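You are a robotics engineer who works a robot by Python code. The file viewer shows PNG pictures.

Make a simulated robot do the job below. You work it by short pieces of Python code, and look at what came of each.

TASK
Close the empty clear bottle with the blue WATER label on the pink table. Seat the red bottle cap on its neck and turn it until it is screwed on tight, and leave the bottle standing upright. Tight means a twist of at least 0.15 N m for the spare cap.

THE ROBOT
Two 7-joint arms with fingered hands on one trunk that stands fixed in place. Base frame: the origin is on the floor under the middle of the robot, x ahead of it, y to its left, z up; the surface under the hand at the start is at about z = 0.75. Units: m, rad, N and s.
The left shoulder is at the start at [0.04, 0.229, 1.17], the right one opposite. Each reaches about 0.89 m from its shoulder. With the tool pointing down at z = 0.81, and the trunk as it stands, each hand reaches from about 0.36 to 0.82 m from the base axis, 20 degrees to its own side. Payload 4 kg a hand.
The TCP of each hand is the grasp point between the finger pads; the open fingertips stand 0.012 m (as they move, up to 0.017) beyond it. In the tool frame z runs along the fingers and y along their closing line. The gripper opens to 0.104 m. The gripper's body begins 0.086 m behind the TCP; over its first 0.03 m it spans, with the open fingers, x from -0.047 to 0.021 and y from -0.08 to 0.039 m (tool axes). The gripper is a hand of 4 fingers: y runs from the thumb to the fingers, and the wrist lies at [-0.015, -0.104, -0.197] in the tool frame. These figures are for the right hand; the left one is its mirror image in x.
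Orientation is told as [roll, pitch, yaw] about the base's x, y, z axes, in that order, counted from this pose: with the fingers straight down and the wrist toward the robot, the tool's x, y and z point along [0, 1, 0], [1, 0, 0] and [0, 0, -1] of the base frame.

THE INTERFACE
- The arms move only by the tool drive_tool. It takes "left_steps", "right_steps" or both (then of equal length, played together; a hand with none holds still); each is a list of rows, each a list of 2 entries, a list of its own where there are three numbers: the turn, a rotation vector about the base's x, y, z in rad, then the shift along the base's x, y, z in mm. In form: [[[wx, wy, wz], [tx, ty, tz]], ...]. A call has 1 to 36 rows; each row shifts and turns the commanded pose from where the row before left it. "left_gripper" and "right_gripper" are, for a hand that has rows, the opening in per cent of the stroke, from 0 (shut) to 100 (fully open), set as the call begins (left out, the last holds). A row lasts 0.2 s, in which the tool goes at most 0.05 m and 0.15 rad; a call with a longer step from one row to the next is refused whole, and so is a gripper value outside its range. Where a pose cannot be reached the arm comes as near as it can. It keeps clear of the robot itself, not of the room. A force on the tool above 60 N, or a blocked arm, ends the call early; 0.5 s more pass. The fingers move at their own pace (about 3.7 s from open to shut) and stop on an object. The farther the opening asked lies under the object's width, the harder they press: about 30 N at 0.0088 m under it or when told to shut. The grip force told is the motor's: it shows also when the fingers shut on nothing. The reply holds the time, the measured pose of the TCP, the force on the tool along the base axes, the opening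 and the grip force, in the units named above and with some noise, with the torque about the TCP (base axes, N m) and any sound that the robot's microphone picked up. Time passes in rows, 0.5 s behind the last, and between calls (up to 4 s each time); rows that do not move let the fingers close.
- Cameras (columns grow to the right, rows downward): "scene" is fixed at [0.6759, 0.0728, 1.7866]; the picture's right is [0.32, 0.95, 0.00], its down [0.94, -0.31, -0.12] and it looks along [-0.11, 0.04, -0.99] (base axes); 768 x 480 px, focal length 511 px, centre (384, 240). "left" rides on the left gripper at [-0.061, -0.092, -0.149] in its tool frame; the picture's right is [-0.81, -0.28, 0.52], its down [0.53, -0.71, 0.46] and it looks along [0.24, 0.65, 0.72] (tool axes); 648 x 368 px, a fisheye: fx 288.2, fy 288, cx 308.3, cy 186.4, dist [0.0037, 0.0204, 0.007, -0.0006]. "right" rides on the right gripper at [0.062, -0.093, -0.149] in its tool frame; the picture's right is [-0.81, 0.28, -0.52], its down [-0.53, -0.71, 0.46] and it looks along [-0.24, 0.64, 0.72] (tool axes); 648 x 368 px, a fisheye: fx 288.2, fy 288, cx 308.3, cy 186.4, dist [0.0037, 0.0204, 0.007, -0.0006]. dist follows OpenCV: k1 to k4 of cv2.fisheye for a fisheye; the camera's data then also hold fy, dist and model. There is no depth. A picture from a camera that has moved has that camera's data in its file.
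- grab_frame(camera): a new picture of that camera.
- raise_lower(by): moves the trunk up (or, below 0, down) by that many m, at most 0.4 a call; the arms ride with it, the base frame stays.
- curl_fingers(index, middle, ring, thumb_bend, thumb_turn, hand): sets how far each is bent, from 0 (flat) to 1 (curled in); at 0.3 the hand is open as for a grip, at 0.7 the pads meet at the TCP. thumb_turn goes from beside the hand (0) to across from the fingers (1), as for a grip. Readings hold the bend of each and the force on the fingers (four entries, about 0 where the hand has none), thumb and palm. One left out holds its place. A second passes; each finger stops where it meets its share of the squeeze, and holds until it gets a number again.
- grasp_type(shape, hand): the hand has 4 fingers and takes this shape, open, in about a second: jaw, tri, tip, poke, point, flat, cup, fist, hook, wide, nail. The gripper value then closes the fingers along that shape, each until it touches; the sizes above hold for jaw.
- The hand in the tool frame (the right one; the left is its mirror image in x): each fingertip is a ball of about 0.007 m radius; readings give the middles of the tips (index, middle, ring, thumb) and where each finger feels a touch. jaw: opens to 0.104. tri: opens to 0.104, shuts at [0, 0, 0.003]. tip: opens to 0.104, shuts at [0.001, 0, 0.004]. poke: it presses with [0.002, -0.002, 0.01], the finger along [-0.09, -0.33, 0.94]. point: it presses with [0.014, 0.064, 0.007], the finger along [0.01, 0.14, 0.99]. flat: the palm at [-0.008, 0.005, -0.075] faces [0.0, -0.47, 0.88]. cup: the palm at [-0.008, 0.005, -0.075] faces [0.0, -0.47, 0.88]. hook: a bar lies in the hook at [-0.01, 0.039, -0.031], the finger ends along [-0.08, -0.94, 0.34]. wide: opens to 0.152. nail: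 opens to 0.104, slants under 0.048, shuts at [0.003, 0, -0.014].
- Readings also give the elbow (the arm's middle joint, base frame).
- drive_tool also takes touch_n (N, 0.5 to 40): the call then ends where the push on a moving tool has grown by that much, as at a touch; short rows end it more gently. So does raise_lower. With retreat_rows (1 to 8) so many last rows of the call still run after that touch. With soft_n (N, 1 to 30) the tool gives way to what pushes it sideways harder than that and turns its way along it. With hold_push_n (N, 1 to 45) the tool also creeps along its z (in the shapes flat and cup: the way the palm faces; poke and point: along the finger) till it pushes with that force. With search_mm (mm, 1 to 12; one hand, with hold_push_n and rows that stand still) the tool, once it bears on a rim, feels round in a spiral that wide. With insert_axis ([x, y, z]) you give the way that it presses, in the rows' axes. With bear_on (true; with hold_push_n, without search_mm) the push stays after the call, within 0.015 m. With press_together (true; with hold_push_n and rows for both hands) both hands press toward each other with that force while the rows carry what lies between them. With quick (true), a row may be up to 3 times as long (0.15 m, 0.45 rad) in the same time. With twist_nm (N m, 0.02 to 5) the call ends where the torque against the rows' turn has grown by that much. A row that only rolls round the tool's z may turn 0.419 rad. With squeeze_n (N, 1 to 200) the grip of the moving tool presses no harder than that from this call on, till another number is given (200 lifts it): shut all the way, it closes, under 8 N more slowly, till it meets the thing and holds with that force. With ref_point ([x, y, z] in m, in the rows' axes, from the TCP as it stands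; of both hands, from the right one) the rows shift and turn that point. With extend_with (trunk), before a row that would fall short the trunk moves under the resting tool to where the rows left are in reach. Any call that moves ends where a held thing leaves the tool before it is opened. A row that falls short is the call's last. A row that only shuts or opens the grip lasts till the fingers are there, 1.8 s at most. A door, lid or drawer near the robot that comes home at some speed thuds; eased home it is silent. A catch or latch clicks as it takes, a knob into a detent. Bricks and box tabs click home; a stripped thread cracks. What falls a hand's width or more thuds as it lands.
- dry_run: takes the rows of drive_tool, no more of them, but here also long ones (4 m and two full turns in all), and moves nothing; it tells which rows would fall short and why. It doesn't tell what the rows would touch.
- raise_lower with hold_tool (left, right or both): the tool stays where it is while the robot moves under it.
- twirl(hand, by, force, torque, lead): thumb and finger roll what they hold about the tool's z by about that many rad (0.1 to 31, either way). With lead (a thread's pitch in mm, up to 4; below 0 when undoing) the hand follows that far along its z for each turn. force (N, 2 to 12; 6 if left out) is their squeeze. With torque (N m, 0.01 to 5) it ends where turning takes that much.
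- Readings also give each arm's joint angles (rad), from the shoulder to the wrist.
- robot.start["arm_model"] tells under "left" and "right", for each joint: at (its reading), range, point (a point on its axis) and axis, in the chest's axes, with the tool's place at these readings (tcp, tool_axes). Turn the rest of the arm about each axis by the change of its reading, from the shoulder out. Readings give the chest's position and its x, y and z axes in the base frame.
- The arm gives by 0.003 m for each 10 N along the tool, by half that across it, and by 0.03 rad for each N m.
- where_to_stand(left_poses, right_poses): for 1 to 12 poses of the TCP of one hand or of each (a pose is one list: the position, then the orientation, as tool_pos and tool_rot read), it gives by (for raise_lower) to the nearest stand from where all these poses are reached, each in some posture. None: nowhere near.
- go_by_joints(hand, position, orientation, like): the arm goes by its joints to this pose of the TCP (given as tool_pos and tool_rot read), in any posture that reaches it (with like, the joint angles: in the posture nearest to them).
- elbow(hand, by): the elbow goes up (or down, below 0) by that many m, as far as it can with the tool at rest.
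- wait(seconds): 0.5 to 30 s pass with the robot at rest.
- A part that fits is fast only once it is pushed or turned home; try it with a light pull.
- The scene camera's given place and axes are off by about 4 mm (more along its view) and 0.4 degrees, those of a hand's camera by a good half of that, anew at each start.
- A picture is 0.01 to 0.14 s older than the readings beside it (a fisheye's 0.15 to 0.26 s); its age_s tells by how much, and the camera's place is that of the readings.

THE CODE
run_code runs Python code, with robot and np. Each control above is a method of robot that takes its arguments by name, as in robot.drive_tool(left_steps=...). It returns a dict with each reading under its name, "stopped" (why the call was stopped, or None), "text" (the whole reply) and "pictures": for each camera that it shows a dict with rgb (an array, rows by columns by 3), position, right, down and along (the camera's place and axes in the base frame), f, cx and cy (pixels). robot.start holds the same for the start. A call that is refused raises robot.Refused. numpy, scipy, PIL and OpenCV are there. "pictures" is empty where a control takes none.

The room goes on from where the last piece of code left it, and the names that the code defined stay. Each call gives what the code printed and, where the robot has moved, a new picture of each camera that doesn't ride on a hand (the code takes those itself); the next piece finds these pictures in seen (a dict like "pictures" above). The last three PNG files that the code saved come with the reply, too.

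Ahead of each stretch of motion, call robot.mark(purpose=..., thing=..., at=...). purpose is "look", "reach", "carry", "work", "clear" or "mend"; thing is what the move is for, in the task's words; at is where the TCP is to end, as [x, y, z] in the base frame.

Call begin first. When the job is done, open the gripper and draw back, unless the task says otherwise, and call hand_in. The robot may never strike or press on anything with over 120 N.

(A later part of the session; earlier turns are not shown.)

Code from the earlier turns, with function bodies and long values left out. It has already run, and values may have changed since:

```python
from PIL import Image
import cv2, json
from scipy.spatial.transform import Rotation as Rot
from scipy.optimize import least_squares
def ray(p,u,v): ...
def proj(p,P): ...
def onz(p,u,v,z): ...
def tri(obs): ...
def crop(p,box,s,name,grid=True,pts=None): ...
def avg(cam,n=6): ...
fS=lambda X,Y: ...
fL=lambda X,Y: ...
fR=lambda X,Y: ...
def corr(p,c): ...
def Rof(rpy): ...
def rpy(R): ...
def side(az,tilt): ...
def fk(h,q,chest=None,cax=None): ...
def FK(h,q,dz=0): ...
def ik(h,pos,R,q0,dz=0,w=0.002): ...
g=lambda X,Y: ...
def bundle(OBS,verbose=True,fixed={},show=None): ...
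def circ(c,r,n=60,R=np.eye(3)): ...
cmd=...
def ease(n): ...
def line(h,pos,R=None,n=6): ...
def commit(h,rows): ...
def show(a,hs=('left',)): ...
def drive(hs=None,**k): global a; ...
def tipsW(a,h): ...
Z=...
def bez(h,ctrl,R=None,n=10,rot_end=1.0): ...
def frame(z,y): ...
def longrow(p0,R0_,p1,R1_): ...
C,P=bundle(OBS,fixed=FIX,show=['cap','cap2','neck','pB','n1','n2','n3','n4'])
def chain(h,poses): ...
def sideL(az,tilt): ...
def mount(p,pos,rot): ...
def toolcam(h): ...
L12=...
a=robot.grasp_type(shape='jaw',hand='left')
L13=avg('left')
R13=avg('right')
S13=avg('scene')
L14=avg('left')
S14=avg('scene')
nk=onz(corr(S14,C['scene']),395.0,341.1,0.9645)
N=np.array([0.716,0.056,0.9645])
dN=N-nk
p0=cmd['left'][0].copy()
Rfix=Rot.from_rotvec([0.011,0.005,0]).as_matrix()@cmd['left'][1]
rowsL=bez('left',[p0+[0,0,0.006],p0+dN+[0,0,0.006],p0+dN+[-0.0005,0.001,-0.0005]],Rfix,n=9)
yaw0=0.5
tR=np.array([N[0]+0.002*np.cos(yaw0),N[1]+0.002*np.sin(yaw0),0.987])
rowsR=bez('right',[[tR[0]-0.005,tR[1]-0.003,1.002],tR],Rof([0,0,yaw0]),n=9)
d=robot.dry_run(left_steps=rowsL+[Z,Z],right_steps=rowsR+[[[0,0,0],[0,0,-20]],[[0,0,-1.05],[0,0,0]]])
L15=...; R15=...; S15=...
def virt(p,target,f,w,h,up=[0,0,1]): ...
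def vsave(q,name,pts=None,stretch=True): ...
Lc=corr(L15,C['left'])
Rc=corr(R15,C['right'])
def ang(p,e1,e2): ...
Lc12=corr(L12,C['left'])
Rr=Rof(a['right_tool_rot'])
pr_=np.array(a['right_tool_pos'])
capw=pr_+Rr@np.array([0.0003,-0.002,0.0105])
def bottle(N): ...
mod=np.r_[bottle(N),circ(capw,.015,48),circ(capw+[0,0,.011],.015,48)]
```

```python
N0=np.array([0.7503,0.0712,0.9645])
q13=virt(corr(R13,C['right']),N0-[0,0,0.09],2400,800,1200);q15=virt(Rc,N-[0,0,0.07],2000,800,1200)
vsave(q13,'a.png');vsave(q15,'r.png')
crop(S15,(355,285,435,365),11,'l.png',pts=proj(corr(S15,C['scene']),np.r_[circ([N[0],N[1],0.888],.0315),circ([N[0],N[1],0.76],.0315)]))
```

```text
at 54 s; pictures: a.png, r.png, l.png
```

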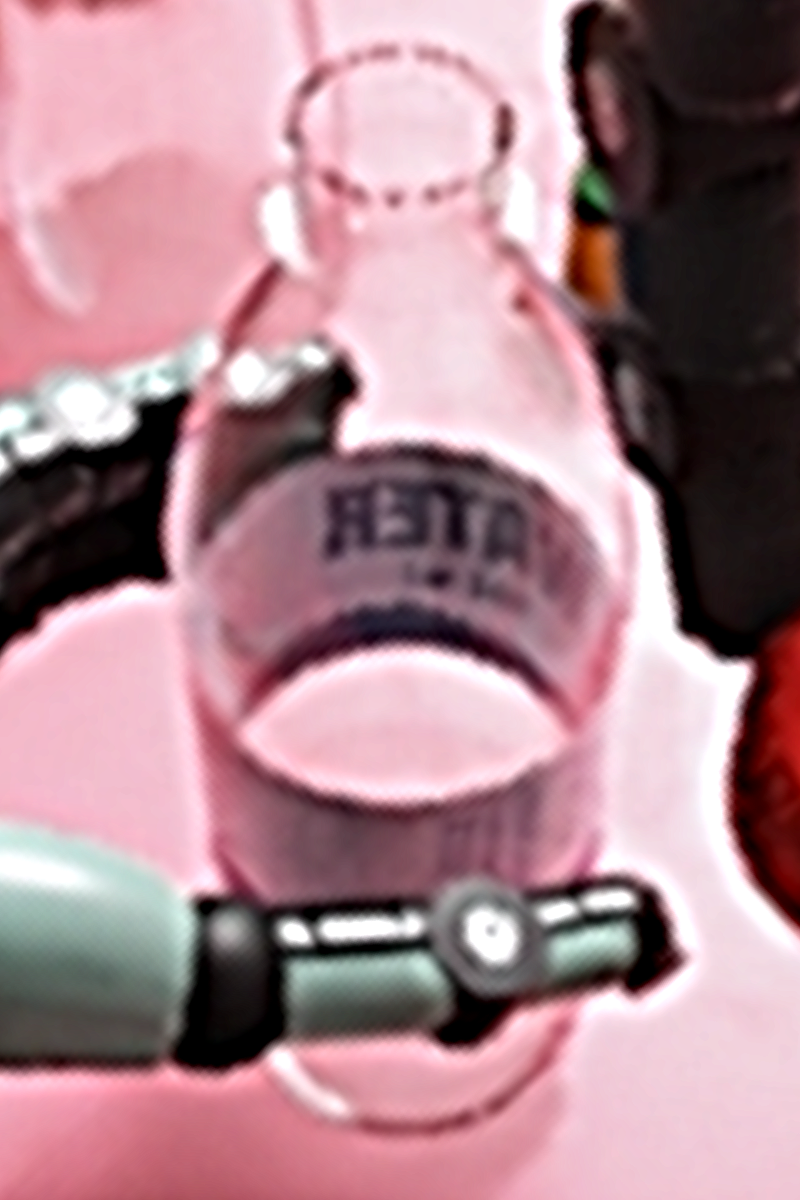

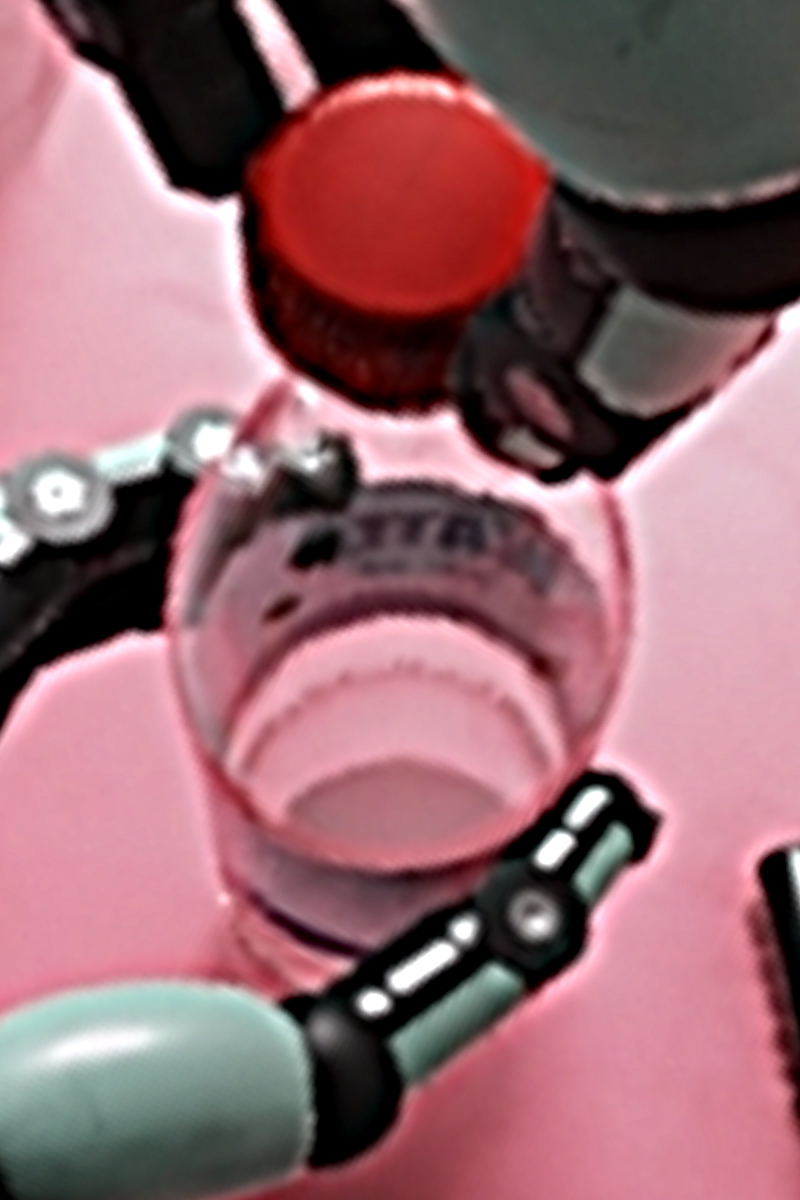

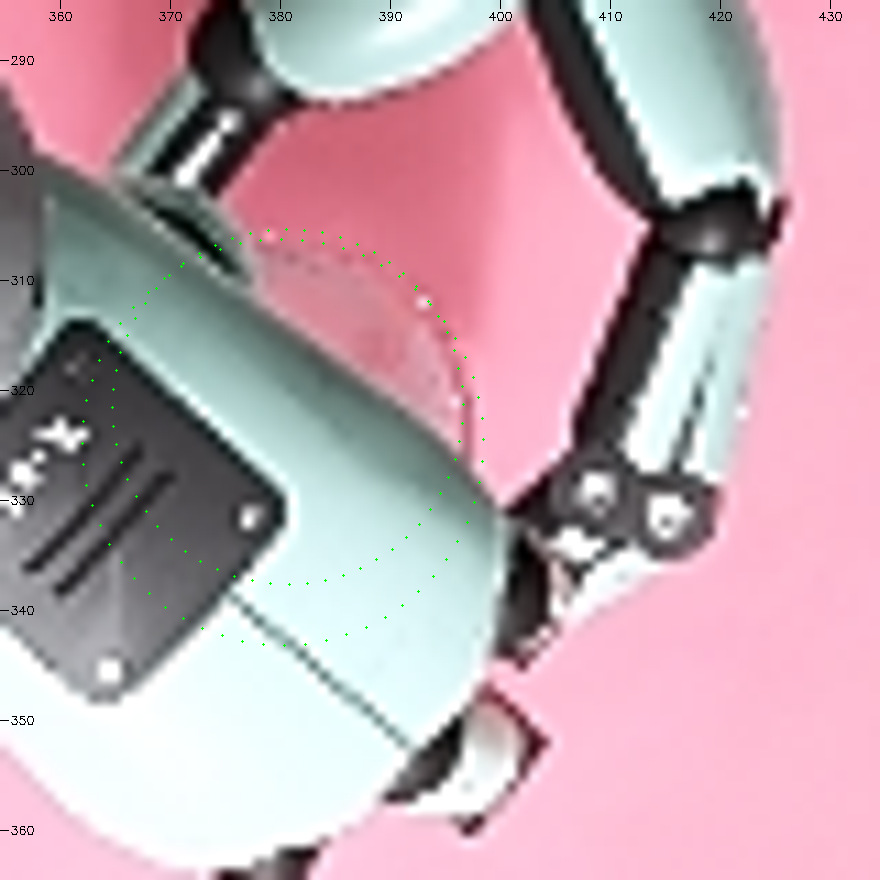

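```python
qL=virt(Lc,N-[0,0,0.03],1000,700,1100);Lc13=corr(L13,C['left'])
h2=lambda L:[(x/2-.5,y/2-.5) for x,y in L]
views=[q13,Lc13,q15,Lc,qL];vi=[0,1,2,3,3]
D=[(0,'b0','neck',[(400,50),(292,132),(507,128),(397,198),(332,184),(312,75),(465,62)]),
(0,'b0','lt',[(400,445),(480,460),(560,505),(270,478),(395,803),(300,783),(490,785),(240,738),(568,738)]),
(0,'b0','lb',[(400,643),(310,668),(500,672),(240,738),(568,738)]),
(0,'b0','base',[(400,1130),(480,1112),(545,1052),(320,1108)]),
(1,'b0','base',h2([(381,595),(400,642),(450,668)])),
(2,'b1','lt',[(420,481),(500,500),(560,540),(400,868),(300,840),(490,848),(230,775)]),
(2,'b1','lb',[(410,612),(300,650),(510,650),(240,725),(300,935),(350,952),(250,898)]),
(2,'c','ct',[(405,73),(400,312),(255,185),(300,272),(480,284)]),
(2,'c','cr',[(400,413),(330,395),(270,335),(246,270)]),
(4,'b1','lt',[(350,850),(450,870),(520,925),(250,862),(180,915),(480,1030),(430,1043)]),
(3,'b1','base',h2([(373,603),(390,650),(440,677)]))]
CEN=[(3,'b1','neck',(438.4,137.8)),(3,'c','cr',(458.7,119.3)),(1,'b0','neck',(434.8,132.8))]
x0=np.r_[[-.0935,-.1445,-.208],[.0115,.0305,.0305,.029,.0138,.0145],N0,N,[0,0],capw,np.zeros(24)]
def unpack(x):
    hs=dict(neck=0,lt=x[0],lb=x[1],base=x[2],cr=0,ct=0.0108);rs=dict(zip(['neck','lt','lb','base','ct','cr'],x[3:9]))
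    bodies=dict(b0=(x[9:12],np.eye(3)),b1=(x[12:15],Rot.from_rotvec([x[15],x[16],0]).as_matrix()),c=(x[17:20],np.eye(3)))
    vs=[]
    for q,i in zip(views,vi):
        d=x[20+6*i:26+6*i];Rm=Rot.from_rotvec(d[3:]).as_matrix();q=dict(q);q['position']=q['position']+d[:3]
        for k in('right','down','along'):q[k]=Rm@q[k]
        vs.append(q)
    return hs,rs,bodies,vs
def res(x):
    hs,rs,bodies,vs=unpack(x);r=[x[20:]/np.tile([.001]*3+[.002]*3,4),(x[9:12]-N0)/.001,[(x[14]-x[11]-.0003)/.0005],(x[17:20]-capw)/.0012,[(x[2]+.208)/.003]]
    for v,b,g,pts in D:
        c,R=bodies[b];cv=proj(vs[v],circ(c+R[:,2]*hs[g],rs[g],360,R));tg=np.roll(cv,-1,0)-np.roll(cv,1,0);tg/=np.linalg.norm(tg,axis=1)[:,None]
        for p in pts:
            i=np.argmin(((cv-p)**2).sum(1));d=p-cv[i];r.append([(d[0]*tg[i,1]-d[1]*tg[i,0])/vs[v]['f']*288/0.5])
    for v,b,g,p in CEN:
        c,R=bodies[b];r.append((proj(vs[v],c+R[:,2]*hs[g])[0]-p)/0.5)
    return np.concatenate(r)
s=least_squares(res,x0,x_scale=0.001,diff_step=None,loss='soft_l1');x=s.x;cov=np.linalg.inv(s.jac.T@s.jac)
print(np.sqrt(np.mean(s.fun**2)),np.round(x[:9],4));print('b0',x[9:12],'b1',x[12:15],'tilt',x[15:17],np.sqrt(np.diag(cov))[15:17],'cap',x[17:20])
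J=np.zeros((3,len(x)));J[:,12:15]=np.eye(3);J[:,17:20]=-np.eye(3);print('neck-cap mm',(J@x)*1000,np.sqrt(np.diag(J@cov@J.T))*1000)
print(cmd['right'][0],a['right_tool_pos'],cmd['left'][0],a['left_tool_pos'])
```

```text
1.1805294625202698 [-0.0939 -0.1466 -0.2101  0.0122  0.0307  0.0307  0.0278  0.013   0.016 ]
b0 [0.75035262 0.07109638 0.96408465] b1 [0.71633798 0.05414806 0.96409973] tilt [ 0.01704092 -0.00742268] [0.00416419 0.00663998] cap [0.71421751 0.05547137 0.97845905]
neck-cap mm [  2.12047742  -1.32330829 -14.35932229] [0.96154549 0.51893675 0.37540757]
[0.71775517 0.05695885 0.987     ] [0.7159, 0.0558, 0.9886] [0.72309199 0.05363608 0.8625    ] [0.7242, 0.053, 0.8643]
at 54 s; pictures: none, as the robot has not moved
```

```python
rowsL=line('left',cmd['left'][0]+[0,0,-0.0015],Rot.from_rotvec([-0.013,0.005,0]).as_matrix()@cmd['left'][1],n=4)
rowsR=line('right',cmd['right'][0]+[0.0022,0.0001,-0.010],n=4)
robot.mark(purpose='carry',thing='red bottle cap',at=[0.718,0.056,0.969])
drive(left_steps=rowsL,right_steps=rowsR)
def look(tag=''):
    global Lx,Rx,Lc,Rc,qL,qR
    Lx=avg('left');Rx=avg('right');Lc=corr(Lx,C['left']);Rc=corr(Rx,C['right'])
    qL=virt(Lc,N-[0,0,0.03],1000,700,1100);qR=virt(Rc,N-[0,0,0.07],2000,800,1200)
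    vsave(qL,'l.png');vsave(qR,'r.png');crop(Lx,(385,65,515,195),8,'a.png')
look()
```

```text
stopped: None
time_s: 55.0
left_tool_pos: [0.7222, 0.0539, 0.8634]
left_tool_rot: [-1.366, 0.007, 0.578]
left_wrist_force: [1.7, 0.1, 3.4]
left_ft_torque: [0.07, -0.07, -0.04]
left_width: 0.0514
left_grasp_force: 14.9
left_shape: jaw
left_bend: [0.52, 0.51, 0.5, 0.49, 1.0]
left_finger forces: [8.9, 4.8, 2.0, 0.0, 14.2, 0.0]
left_fingertips: [[-0.0062, 0.0318, 0.0038], [0.0115, 0.0316, 0.0037], [0.0277, 0.0333, 0.0], [0.0002, -0.0366, 0.003]]
left_touch: [[-0.0053, 0.0261, 0.0023], [0.011, 0.0268, 0.003], [0.0283, 0.028, -0.0016], [0.0004, -0.0329, -0.0002]]
left_joint angles: [0.988, 0.517, -1.471, 1.351, 2.494, 0.543, 0.185]
left_elbow: [0.3062, 0.3746, 0.9971]
right_tool_pos: [0.7187, 0.0556, 0.9805]
right_tool_rot: [0.004, 0.001, 0.502]
right_wrist_force: [0.6, 0.1, 0.5]
right_ft_torque: [0.02, -0.02, -0.01]
right_width: 0.0248
right_grasp_force: 5.6
right_shape: tri
right_bend: [0.62, 0.63, 1.0, 0.58, 1.0]
right_finger forces: [2.3, 2.7, 0.0, 0.0, 4.8, 0.0]
right_fingertips: [[0.0086, 0.0166, 0.0038], [-0.0085, 0.0173, 0.0038], [-0.025, -0.0051, -0.0644], [0.0001, -0.0223, 0.0023]]
right_touch: [[0.0066, 0.0127, 0.0034], [-0.0069, 0.0129, 0.0043], -, [-0.0003, -0.0163, 0.0024]]
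right_joint angles: [1.583, 0.073, -1.539, 0.916, -1.833, 0.99, -2.728]
right_elbow: [0.3872, -0.2252, 1.1767]
left joints allow a turn about the tool's z of: [1.222, -0.175]
right joints allow a turn about the tool's z of: [0.873, 0.0]
chest position: [0.0155, 0.0002, 1.1713]
at 55 s; pictures: scene, l.png, r.png, a.png
```

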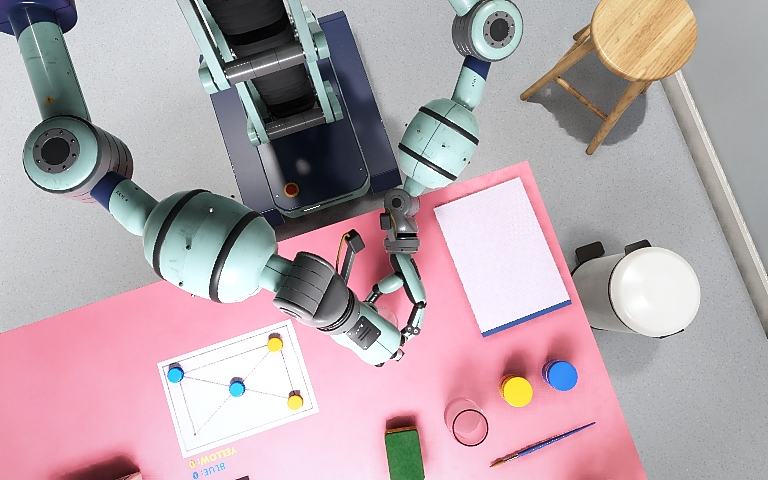

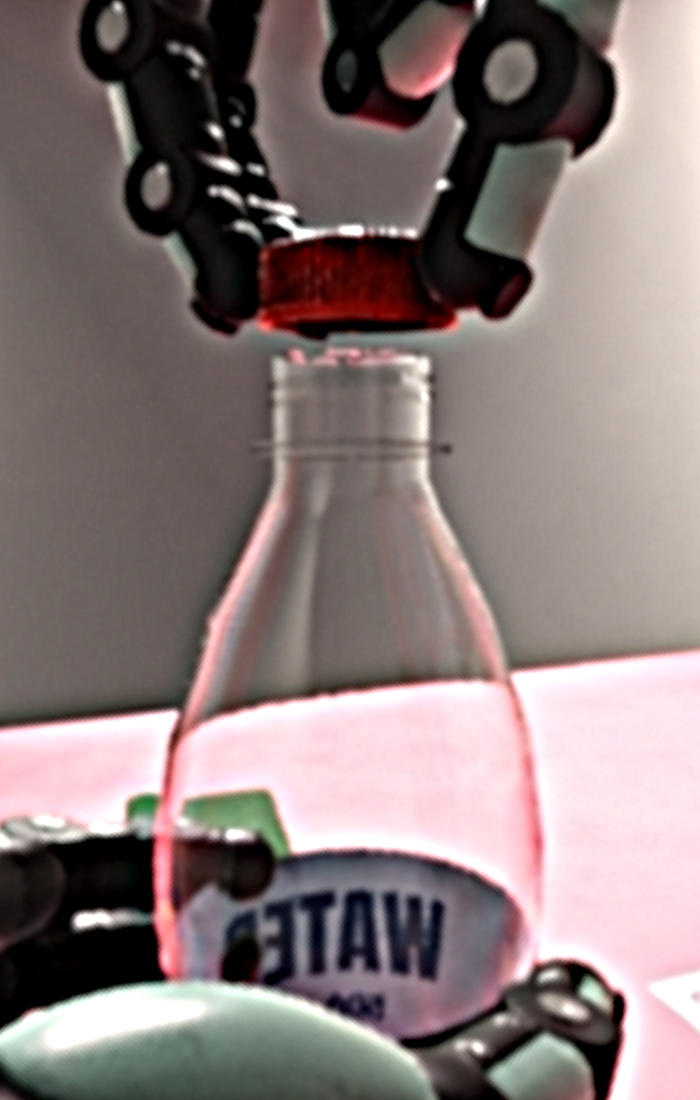

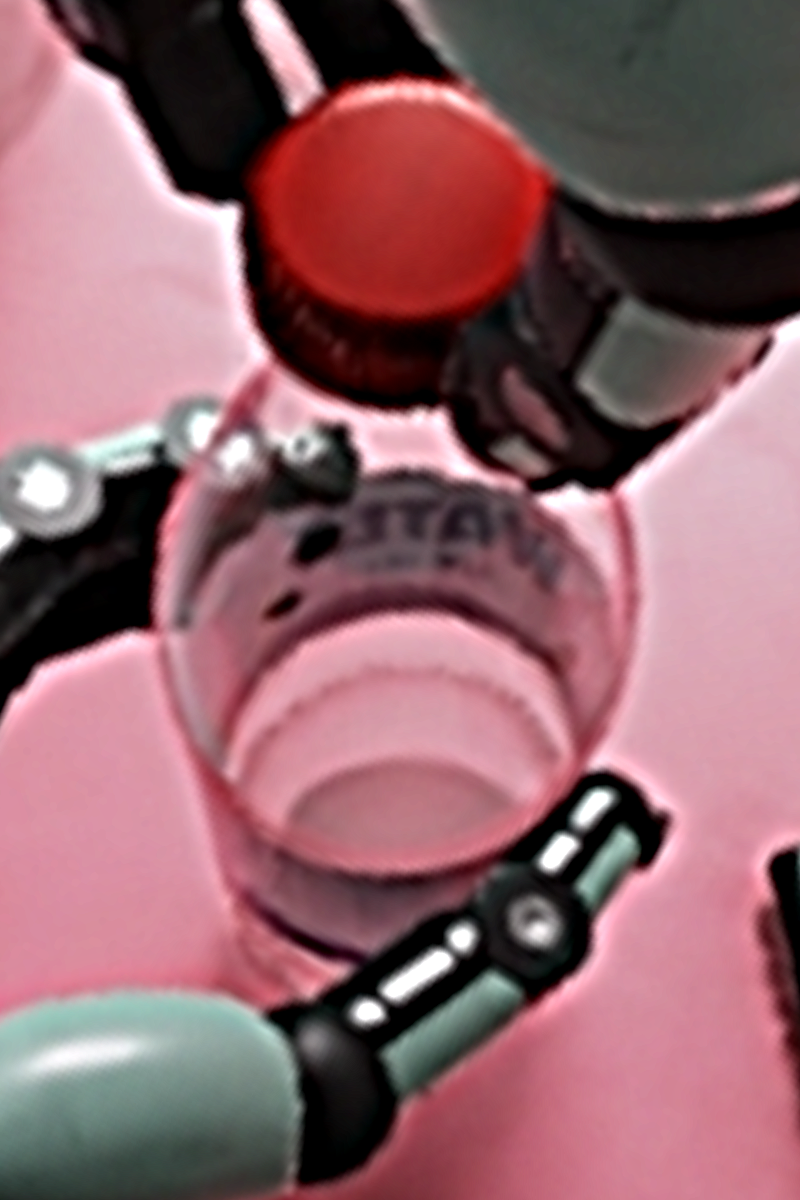

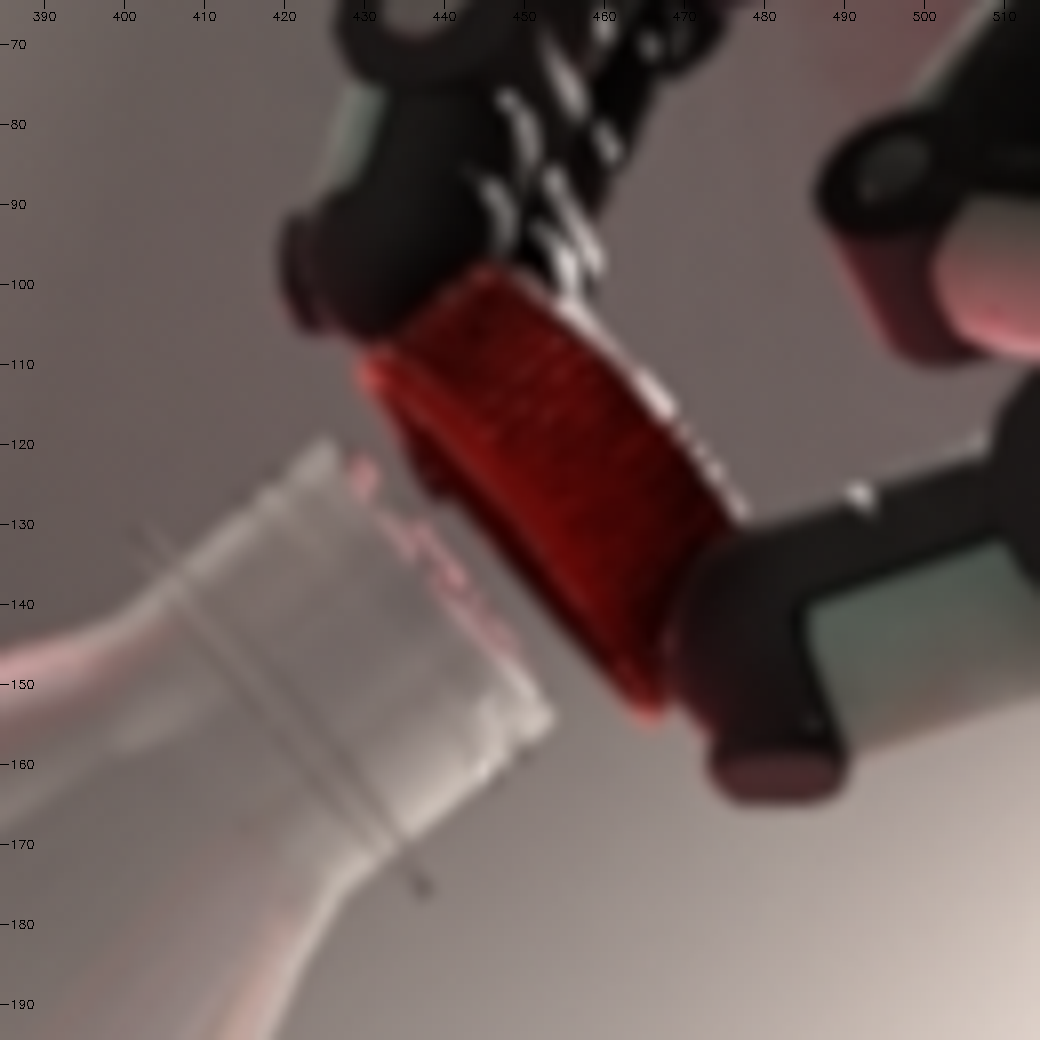

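```python
def ringc(q,far,near,z): return (onz(q,*far,z)+onz(q,*near,z))/2
zl=0.9641-0.0939
print('15',ringc(q15,(405,481),(400,868),zl),ringc(q15,(405,73),(400,312),0.9785+.0108))
print('16',ringc(qR,(400,468),(397,872),zl-0.0003),ringc(qR,(403,77),(400,319),0.9692+.0108))
rows=[[[0,0,0],[0.4,0.8,-1.5]]]+[[[0,0,0],[0,0,-1.5]]]*2+[[[0,0,0],[0,0,-1.0]]]*9
drive(hs=('left','right'),right_steps=rows,touch_n=2.5)
look()
```

```text
15 [0.71630575 0.05559486 0.8702    ] [0.71398215 0.0559545  0.9893    ]
16 [0.71771918 0.05604422 0.8699    ] [0.71723111 0.05575005 0.98      ]
stopped: stopped in row 12 (right hand): the force on the tool changed by as much as was asked; the commanded pose now lies on the row's line, as far along as the tool got
time_s: 57.8
left_tool_pos: [0.722, 0.0542, 0.8636]
left_tool_rot: [-1.364, 0.007, 0.576]
left_wrist_force: [-0.8, 1.0, 2.8]
left_ft_torque: [0.05, -0.07, -0.02]
left_width: 0.0514
left_grasp_force: 15.4
left_shape: jaw
left_bend: [0.52, 0.51, 0.5, 0.49, 1.0]
left_finger forces: [8.4, 4.2, 1.8, 0.0, 14.5, 0.0]
left_fingertips: [[-0.0048, 0.0301, 0.0039], [0.0115, 0.0316, 0.0037], [0.0265, 0.0328, -0.0002], [0.0002, -0.0366, 0.003]]
left_touch: [[-0.006, 0.026, 0.0023], [0.0107, 0.0274, 0.0031], [0.0283, 0.0281, -0.0015], [-0.0002, -0.0332, 0.0004]]
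left_joint angles: [0.99, 0.518, -1.471, 1.353, 2.498, 0.541, 0.185]
left_elbow: [0.3045, 0.3754, 1.0009]
right_tool_pos: [0.7171, 0.0564, 0.9692]
right_tool_rot: [0.004, 0.0, 0.502]
right_wrist_force: [1.2, -0.3, 1.1]
right_ft_torque: [-0.02, 0.01, 0.05]
right_width: 0.0237
right_grasp_force: 4.9
right_shape: tri
right_bend: [0.62, 0.62, 1.0, 0.59, 1.0]
right_finger forces: [3.0, 2.9, 0.1, 0.0, 4.9, 0.1]
right_fingertips: [[0.0092, 0.0183, 0.0041], [-0.0085, 0.0173, 0.0038], [-0.025, -0.0051, -0.0644], [0.0006, -0.02, 0.0038]]
right_touch: [[0.0071, 0.0127, 0.004], [-0.0066, 0.0121, 0.0038], -, [0.0001, -0.0166, 0.0031]]
right_joint angles: [1.567, 0.07, -1.546, 0.913, -1.841, 0.974, -2.726]
right_elbow: [0.3874, -0.2231, 1.1709]
right joints allow a turn about the tool's z of: [0.873, 0.0]
chest position: [0.0154, 0.0002, 1.1713]
stopped in row 12 (right hand): the force on the tool changed by as much as was asked; the commanded pose now lies on the row's line, as far along as the tool got
at 58 s; pictures: scene, l.png, r.png, a.png
```

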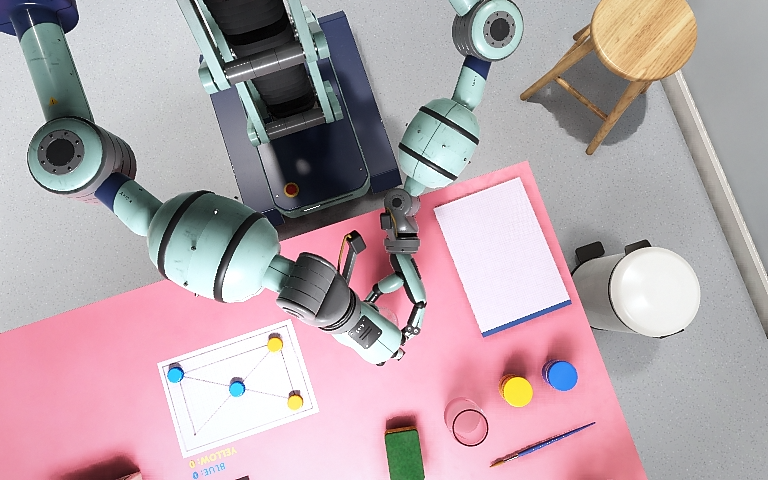

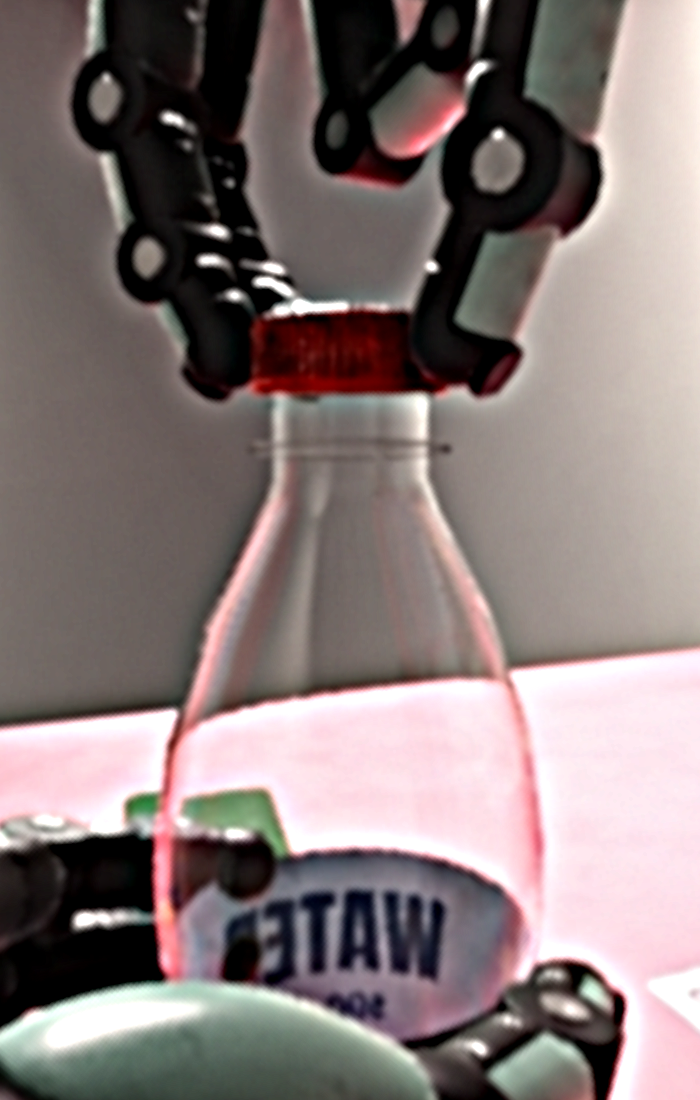

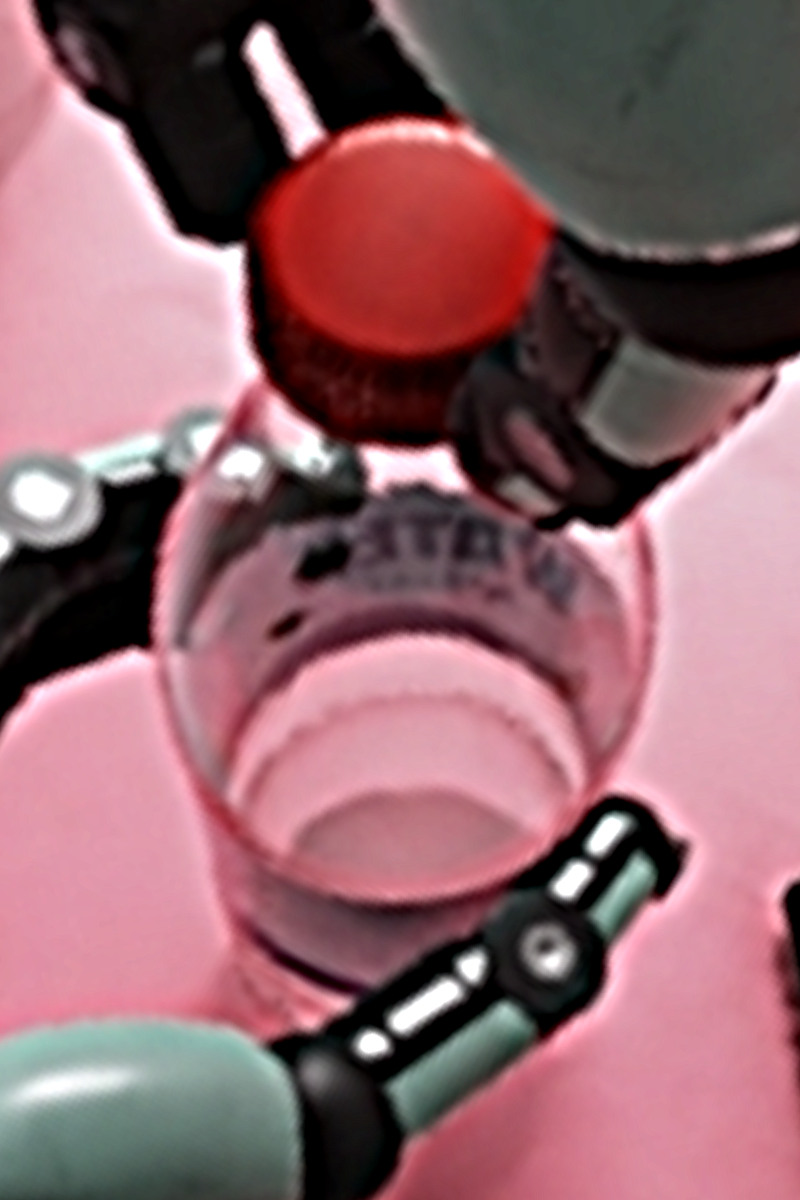

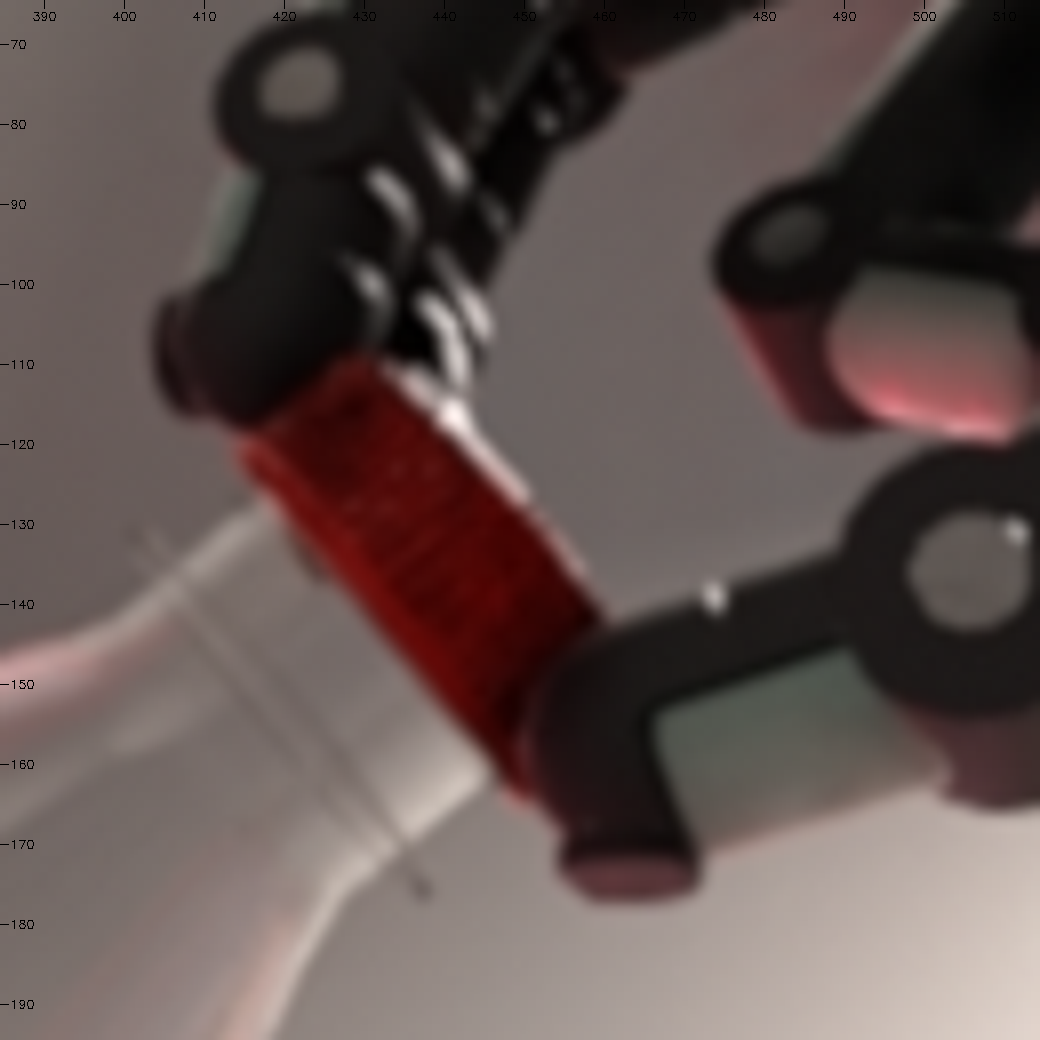

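```python
print(robot.dry_run(right_steps=[[[0,0,-0.14],[0,0,0]]]*9)['text'])
def refp():
    y=Rof(a['right_tool_rot'])[:,1];return (-0.0017*y*[1,1,0]).tolist()
robot.mark(purpose='work',thing='red bottle cap',at=[0.718,0.056,0.965])
drive(hs=('left','right'),right_steps=[[[0,0,-0.135],[0,0,0]]]*7,right_gripper=0,squeeze_n=10,hold_push_n=3,twist_nm=0.2,ref_point=refp())
look()
```

```text
right hand would fall short: row 8, 9 (row 8: joint 2 at its end (1 is at the shoulder); short by 0.001 m and 0.105 rad; no clear posture reaches the last pose from here; it does with the tool turned by [0.384, -0.367, 0.0] rad about the base axes; with extend_with the robot looks for a place from which the rows are in reach)
right fingertips at the last pose, as now bent (base frame): [[0.738, 0.051, 0.964], [0.725, 0.038, 0.964], [0.698, 0.042, 1.032], [0.705, 0.072, 0.965]]
stopped: None
time_s: 59.7
left_tool_pos: [0.7222, 0.0544, 0.8635]
left_tool_rot: [-1.366, 0.008, 0.577]
left_wrist_force: [-1.2, -0.6, 2.9]
left_ft_torque: [0.07, -0.07, -0.02]
left_width: 0.0518
left_grasp_force: 15.7
left_shape: jaw
left_bend: [0.52, 0.51, 0.5, 0.49, 1.0]
left_finger forces: [8.1, 4.6, 1.2, 0.0, 14.1, 0.0]
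left_fingertips: [[-0.0046, 0.0301, 0.0039], [0.01, 0.0312, 0.0041], [0.0265, 0.0328, -0.0002], [0.0002, -0.0366, 0.003]]
left_touch: [[-0.0053, 0.026, 0.0028], [0.0099, 0.0268, 0.0032], [0.0269, 0.0277, -0.0009], [0.0004, -0.0331, -0.0011]]
left_joint angles: [0.988, 0.517, -1.471, 1.351, 2.496, 0.541, 0.185]
left_elbow: [0.3052, 0.3733, 1.0019]
right_tool_pos: [0.7178, 0.0551, 0.9674]
right_tool_rot: [-0.004, 0.004, -0.45]
right_wrist_force: [0.4, -0.2, 2.3]
right_ft_torque: [0.01, -0.04, 0.01]
right_width: 0.0224
right_grasp_force: 10.1
right_shape: tri
right_bend: [0.62, 0.63, 1.0, 0.6, 1.0]
right_finger forces: [5.8, 3.7, 0.0, 0.0, 9.2, 0.0]
right_fingertips: [[0.0089, 0.0166, 0.0039], [-0.0101, 0.0173, 0.0043], [-0.0253, -0.0041, -0.0654], [0.0006, -0.02, 0.0038]]
right_touch: [[0.0072, 0.0131, 0.0033], [-0.0056, 0.0125, 0.0041], -, [0.0007, -0.0149, 0.0027]]
right_joint angles: [1.625, -0.213, -1.707, 0.634, -2.059, 1.365, -1.77]
right_elbow: [0.37, -0.1276, 1.186]
right joints allow a turn about the tool's z of: [0.0, -1.047]
chest position: [0.0153, 0.0001, 1.1713]
at 60 s; pictures: scene, l.png, r.png, a.png
```

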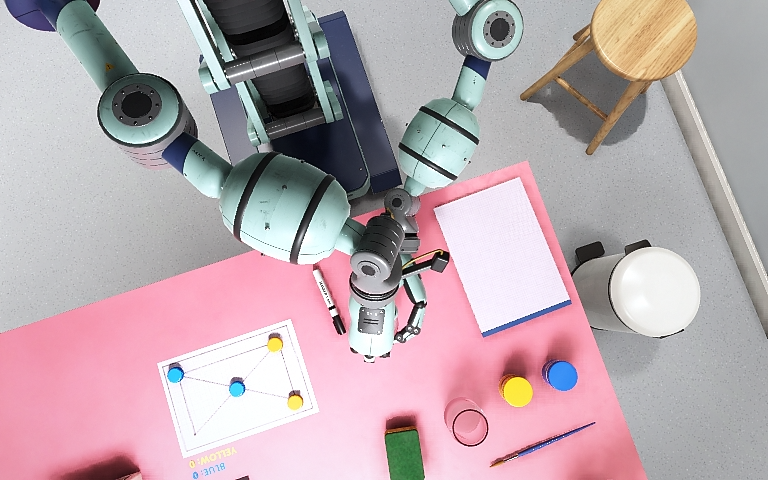

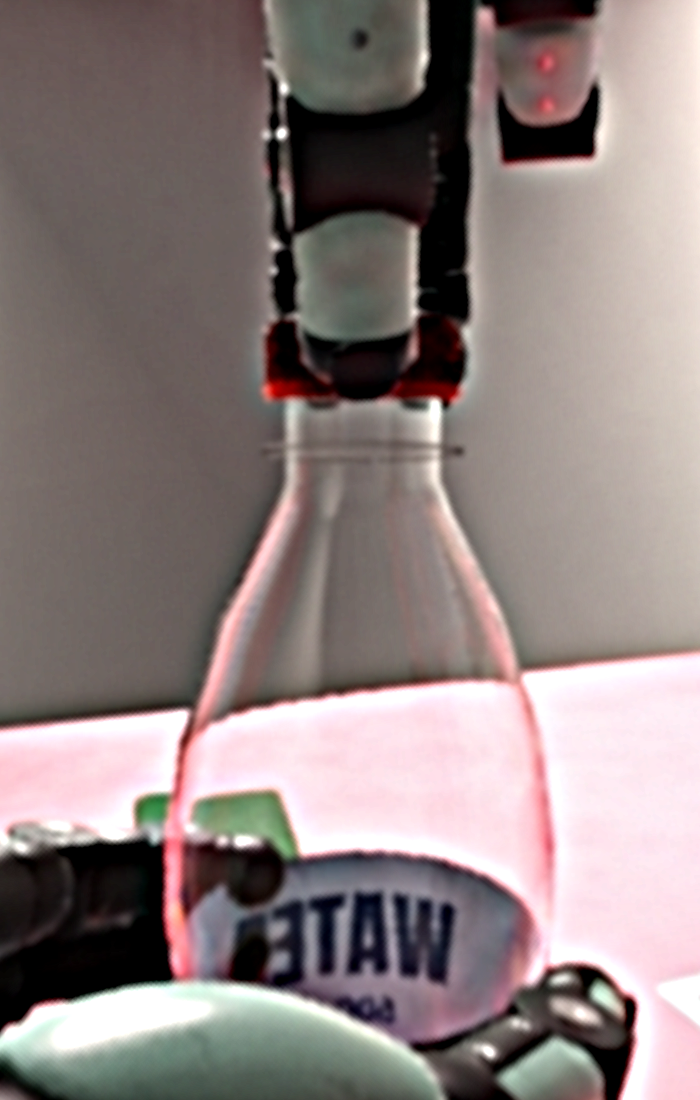

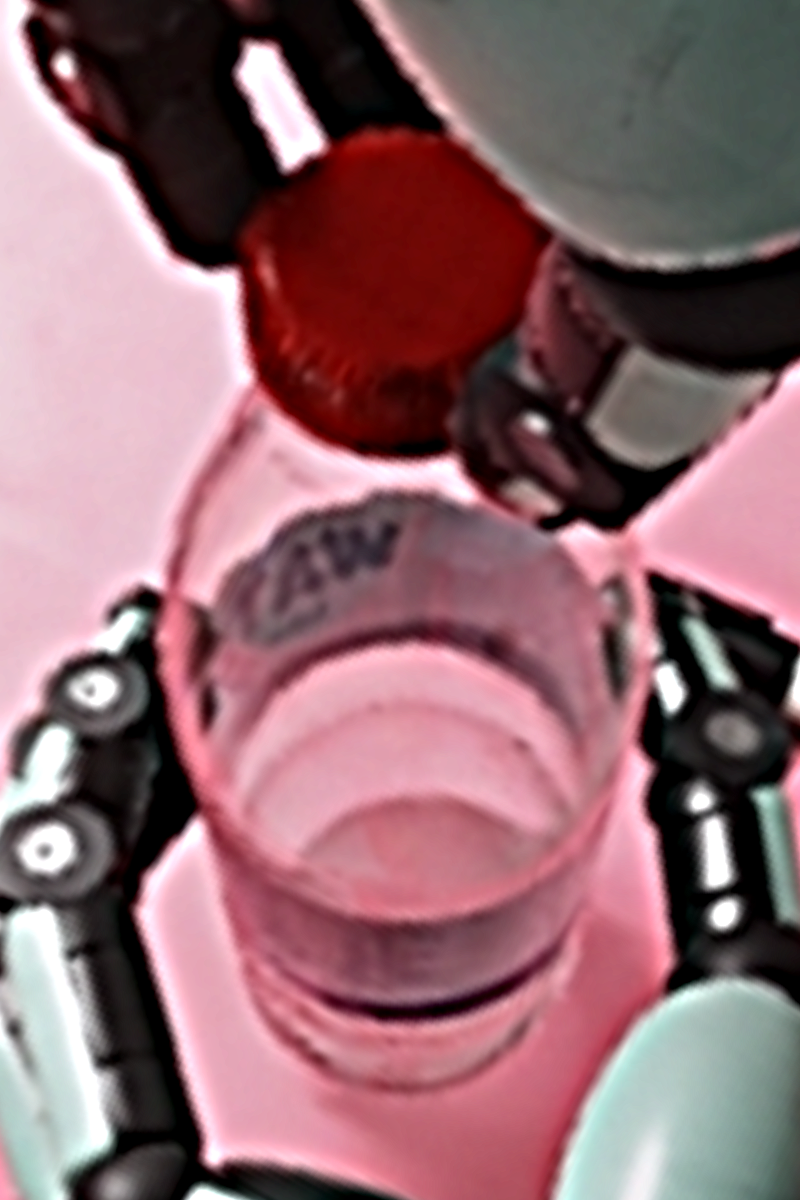

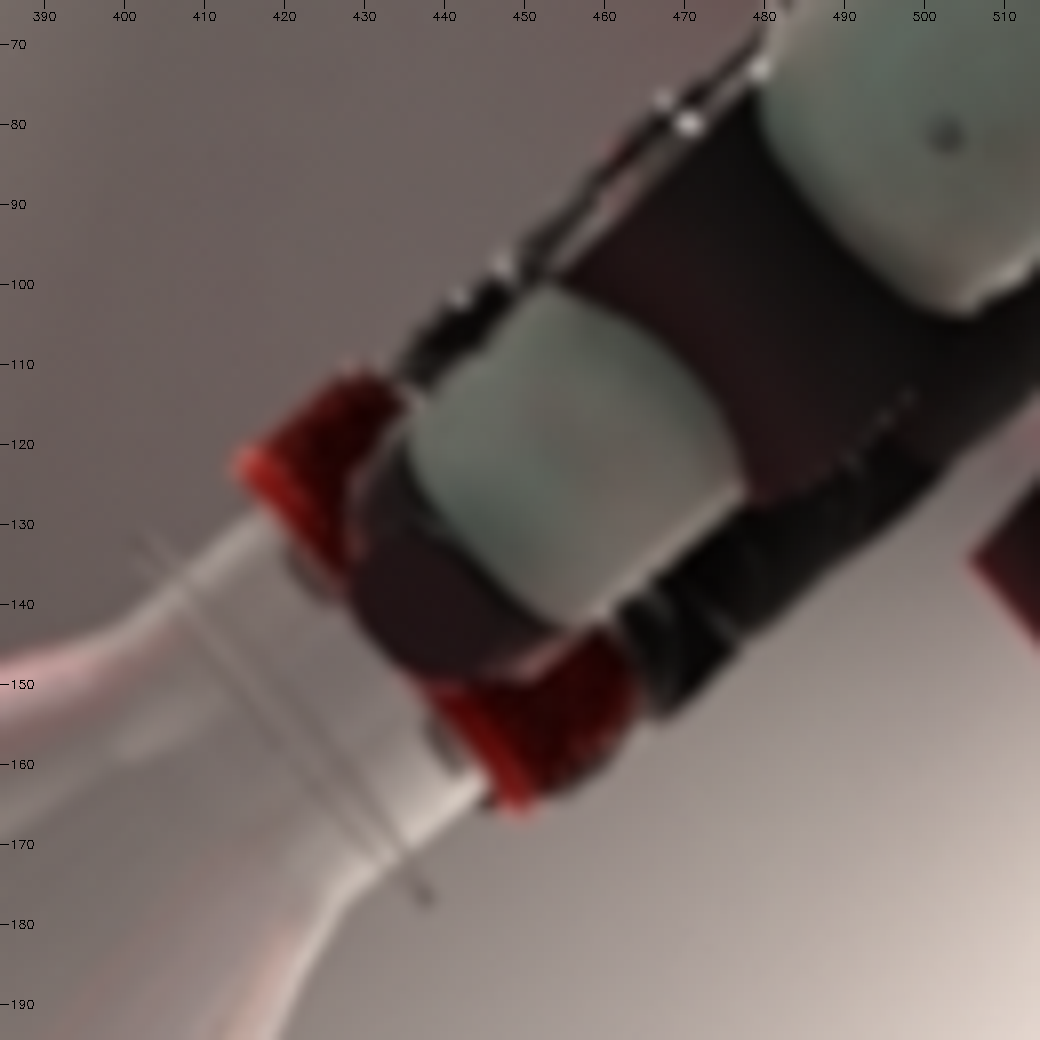

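```python
def brief(a,tag):
    print(tag,'t',a['time_s'],'stop',a['stopped'],'pos',a['right_tool_pos'],'rot',a['right_tool_rot'],'F',a['right_wrist_force'],'Tz',a['right_ft_torque'][2],'LTz',a['left_ft_torque'][2],'w',a['right_width'],'g',a['right_grasp_force'],a['right_finger forces'],'Lw',a['left_width'],[ (k,v) for k,v in a.items() if 'sound' in k or 'heard' in k])
def back(shift=[0,0,0.3],to=0.5):
    global a
    dy=to-a['right_tool_rot'][2];n=max(2,int(np.ceil(dy/0.25)))
    a=robot.drive_tool(right_steps=[Z,[[0,0,0],list(shift)]]+[[[0,0,dy/n],[0,0,0]]]*n,right_gripper=38);brief(a,'back')
def turn(ang=0.95,n=5,dz=-0.8,sq=10,tw=0.2):
    global a
    a=robot.drive_tool(right_steps=[Z]*4+[[[0,0,-ang/n],[0,0,dz/n]]]*n,right_gripper=0,squeeze_n=sq,twist_nm=tw);brief(a,'turn')
LcF=dict(Lc)
def side_view():
    p=avg('left',4);q=dict(LcF);q['rgb']=p['rgb'];return virt(q,N-[0,0.002,0.004],1500,400,400)['rgb']
strip=[side_view()]
back([-0.5,0.8,0.6]);strip.append(side_view())
turn();strip.append(side_view())
Image.fromarray(np.hstack(strip)).save('l.png')
```

```text
back t 62.5 stop None pos [0.7178, 0.057, 0.968] rot [0.0, -0.008, 0.508] F [-0.8, -0.1, 0.5] Tz -0.01 LTz -0.01 w 0.0391 g 0.1 [0.0, 0.0, 0.1, 0.1, 0.0, 0.1] Lw 0.0512 []
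turn t 65.5 stop None pos [0.7177, 0.0573, 0.9675] rot [-0.005, 0.008, -0.451] F [0.2, 0.4, 2.4] Tz 0.03 LTz -0.07 w 0.0203 g 10.4 [5.6, 4.9, 0.0, 0.0, 9.8, 0.0] Lw 0.0514 []
at 66 s; pictures: scene, l.png
```

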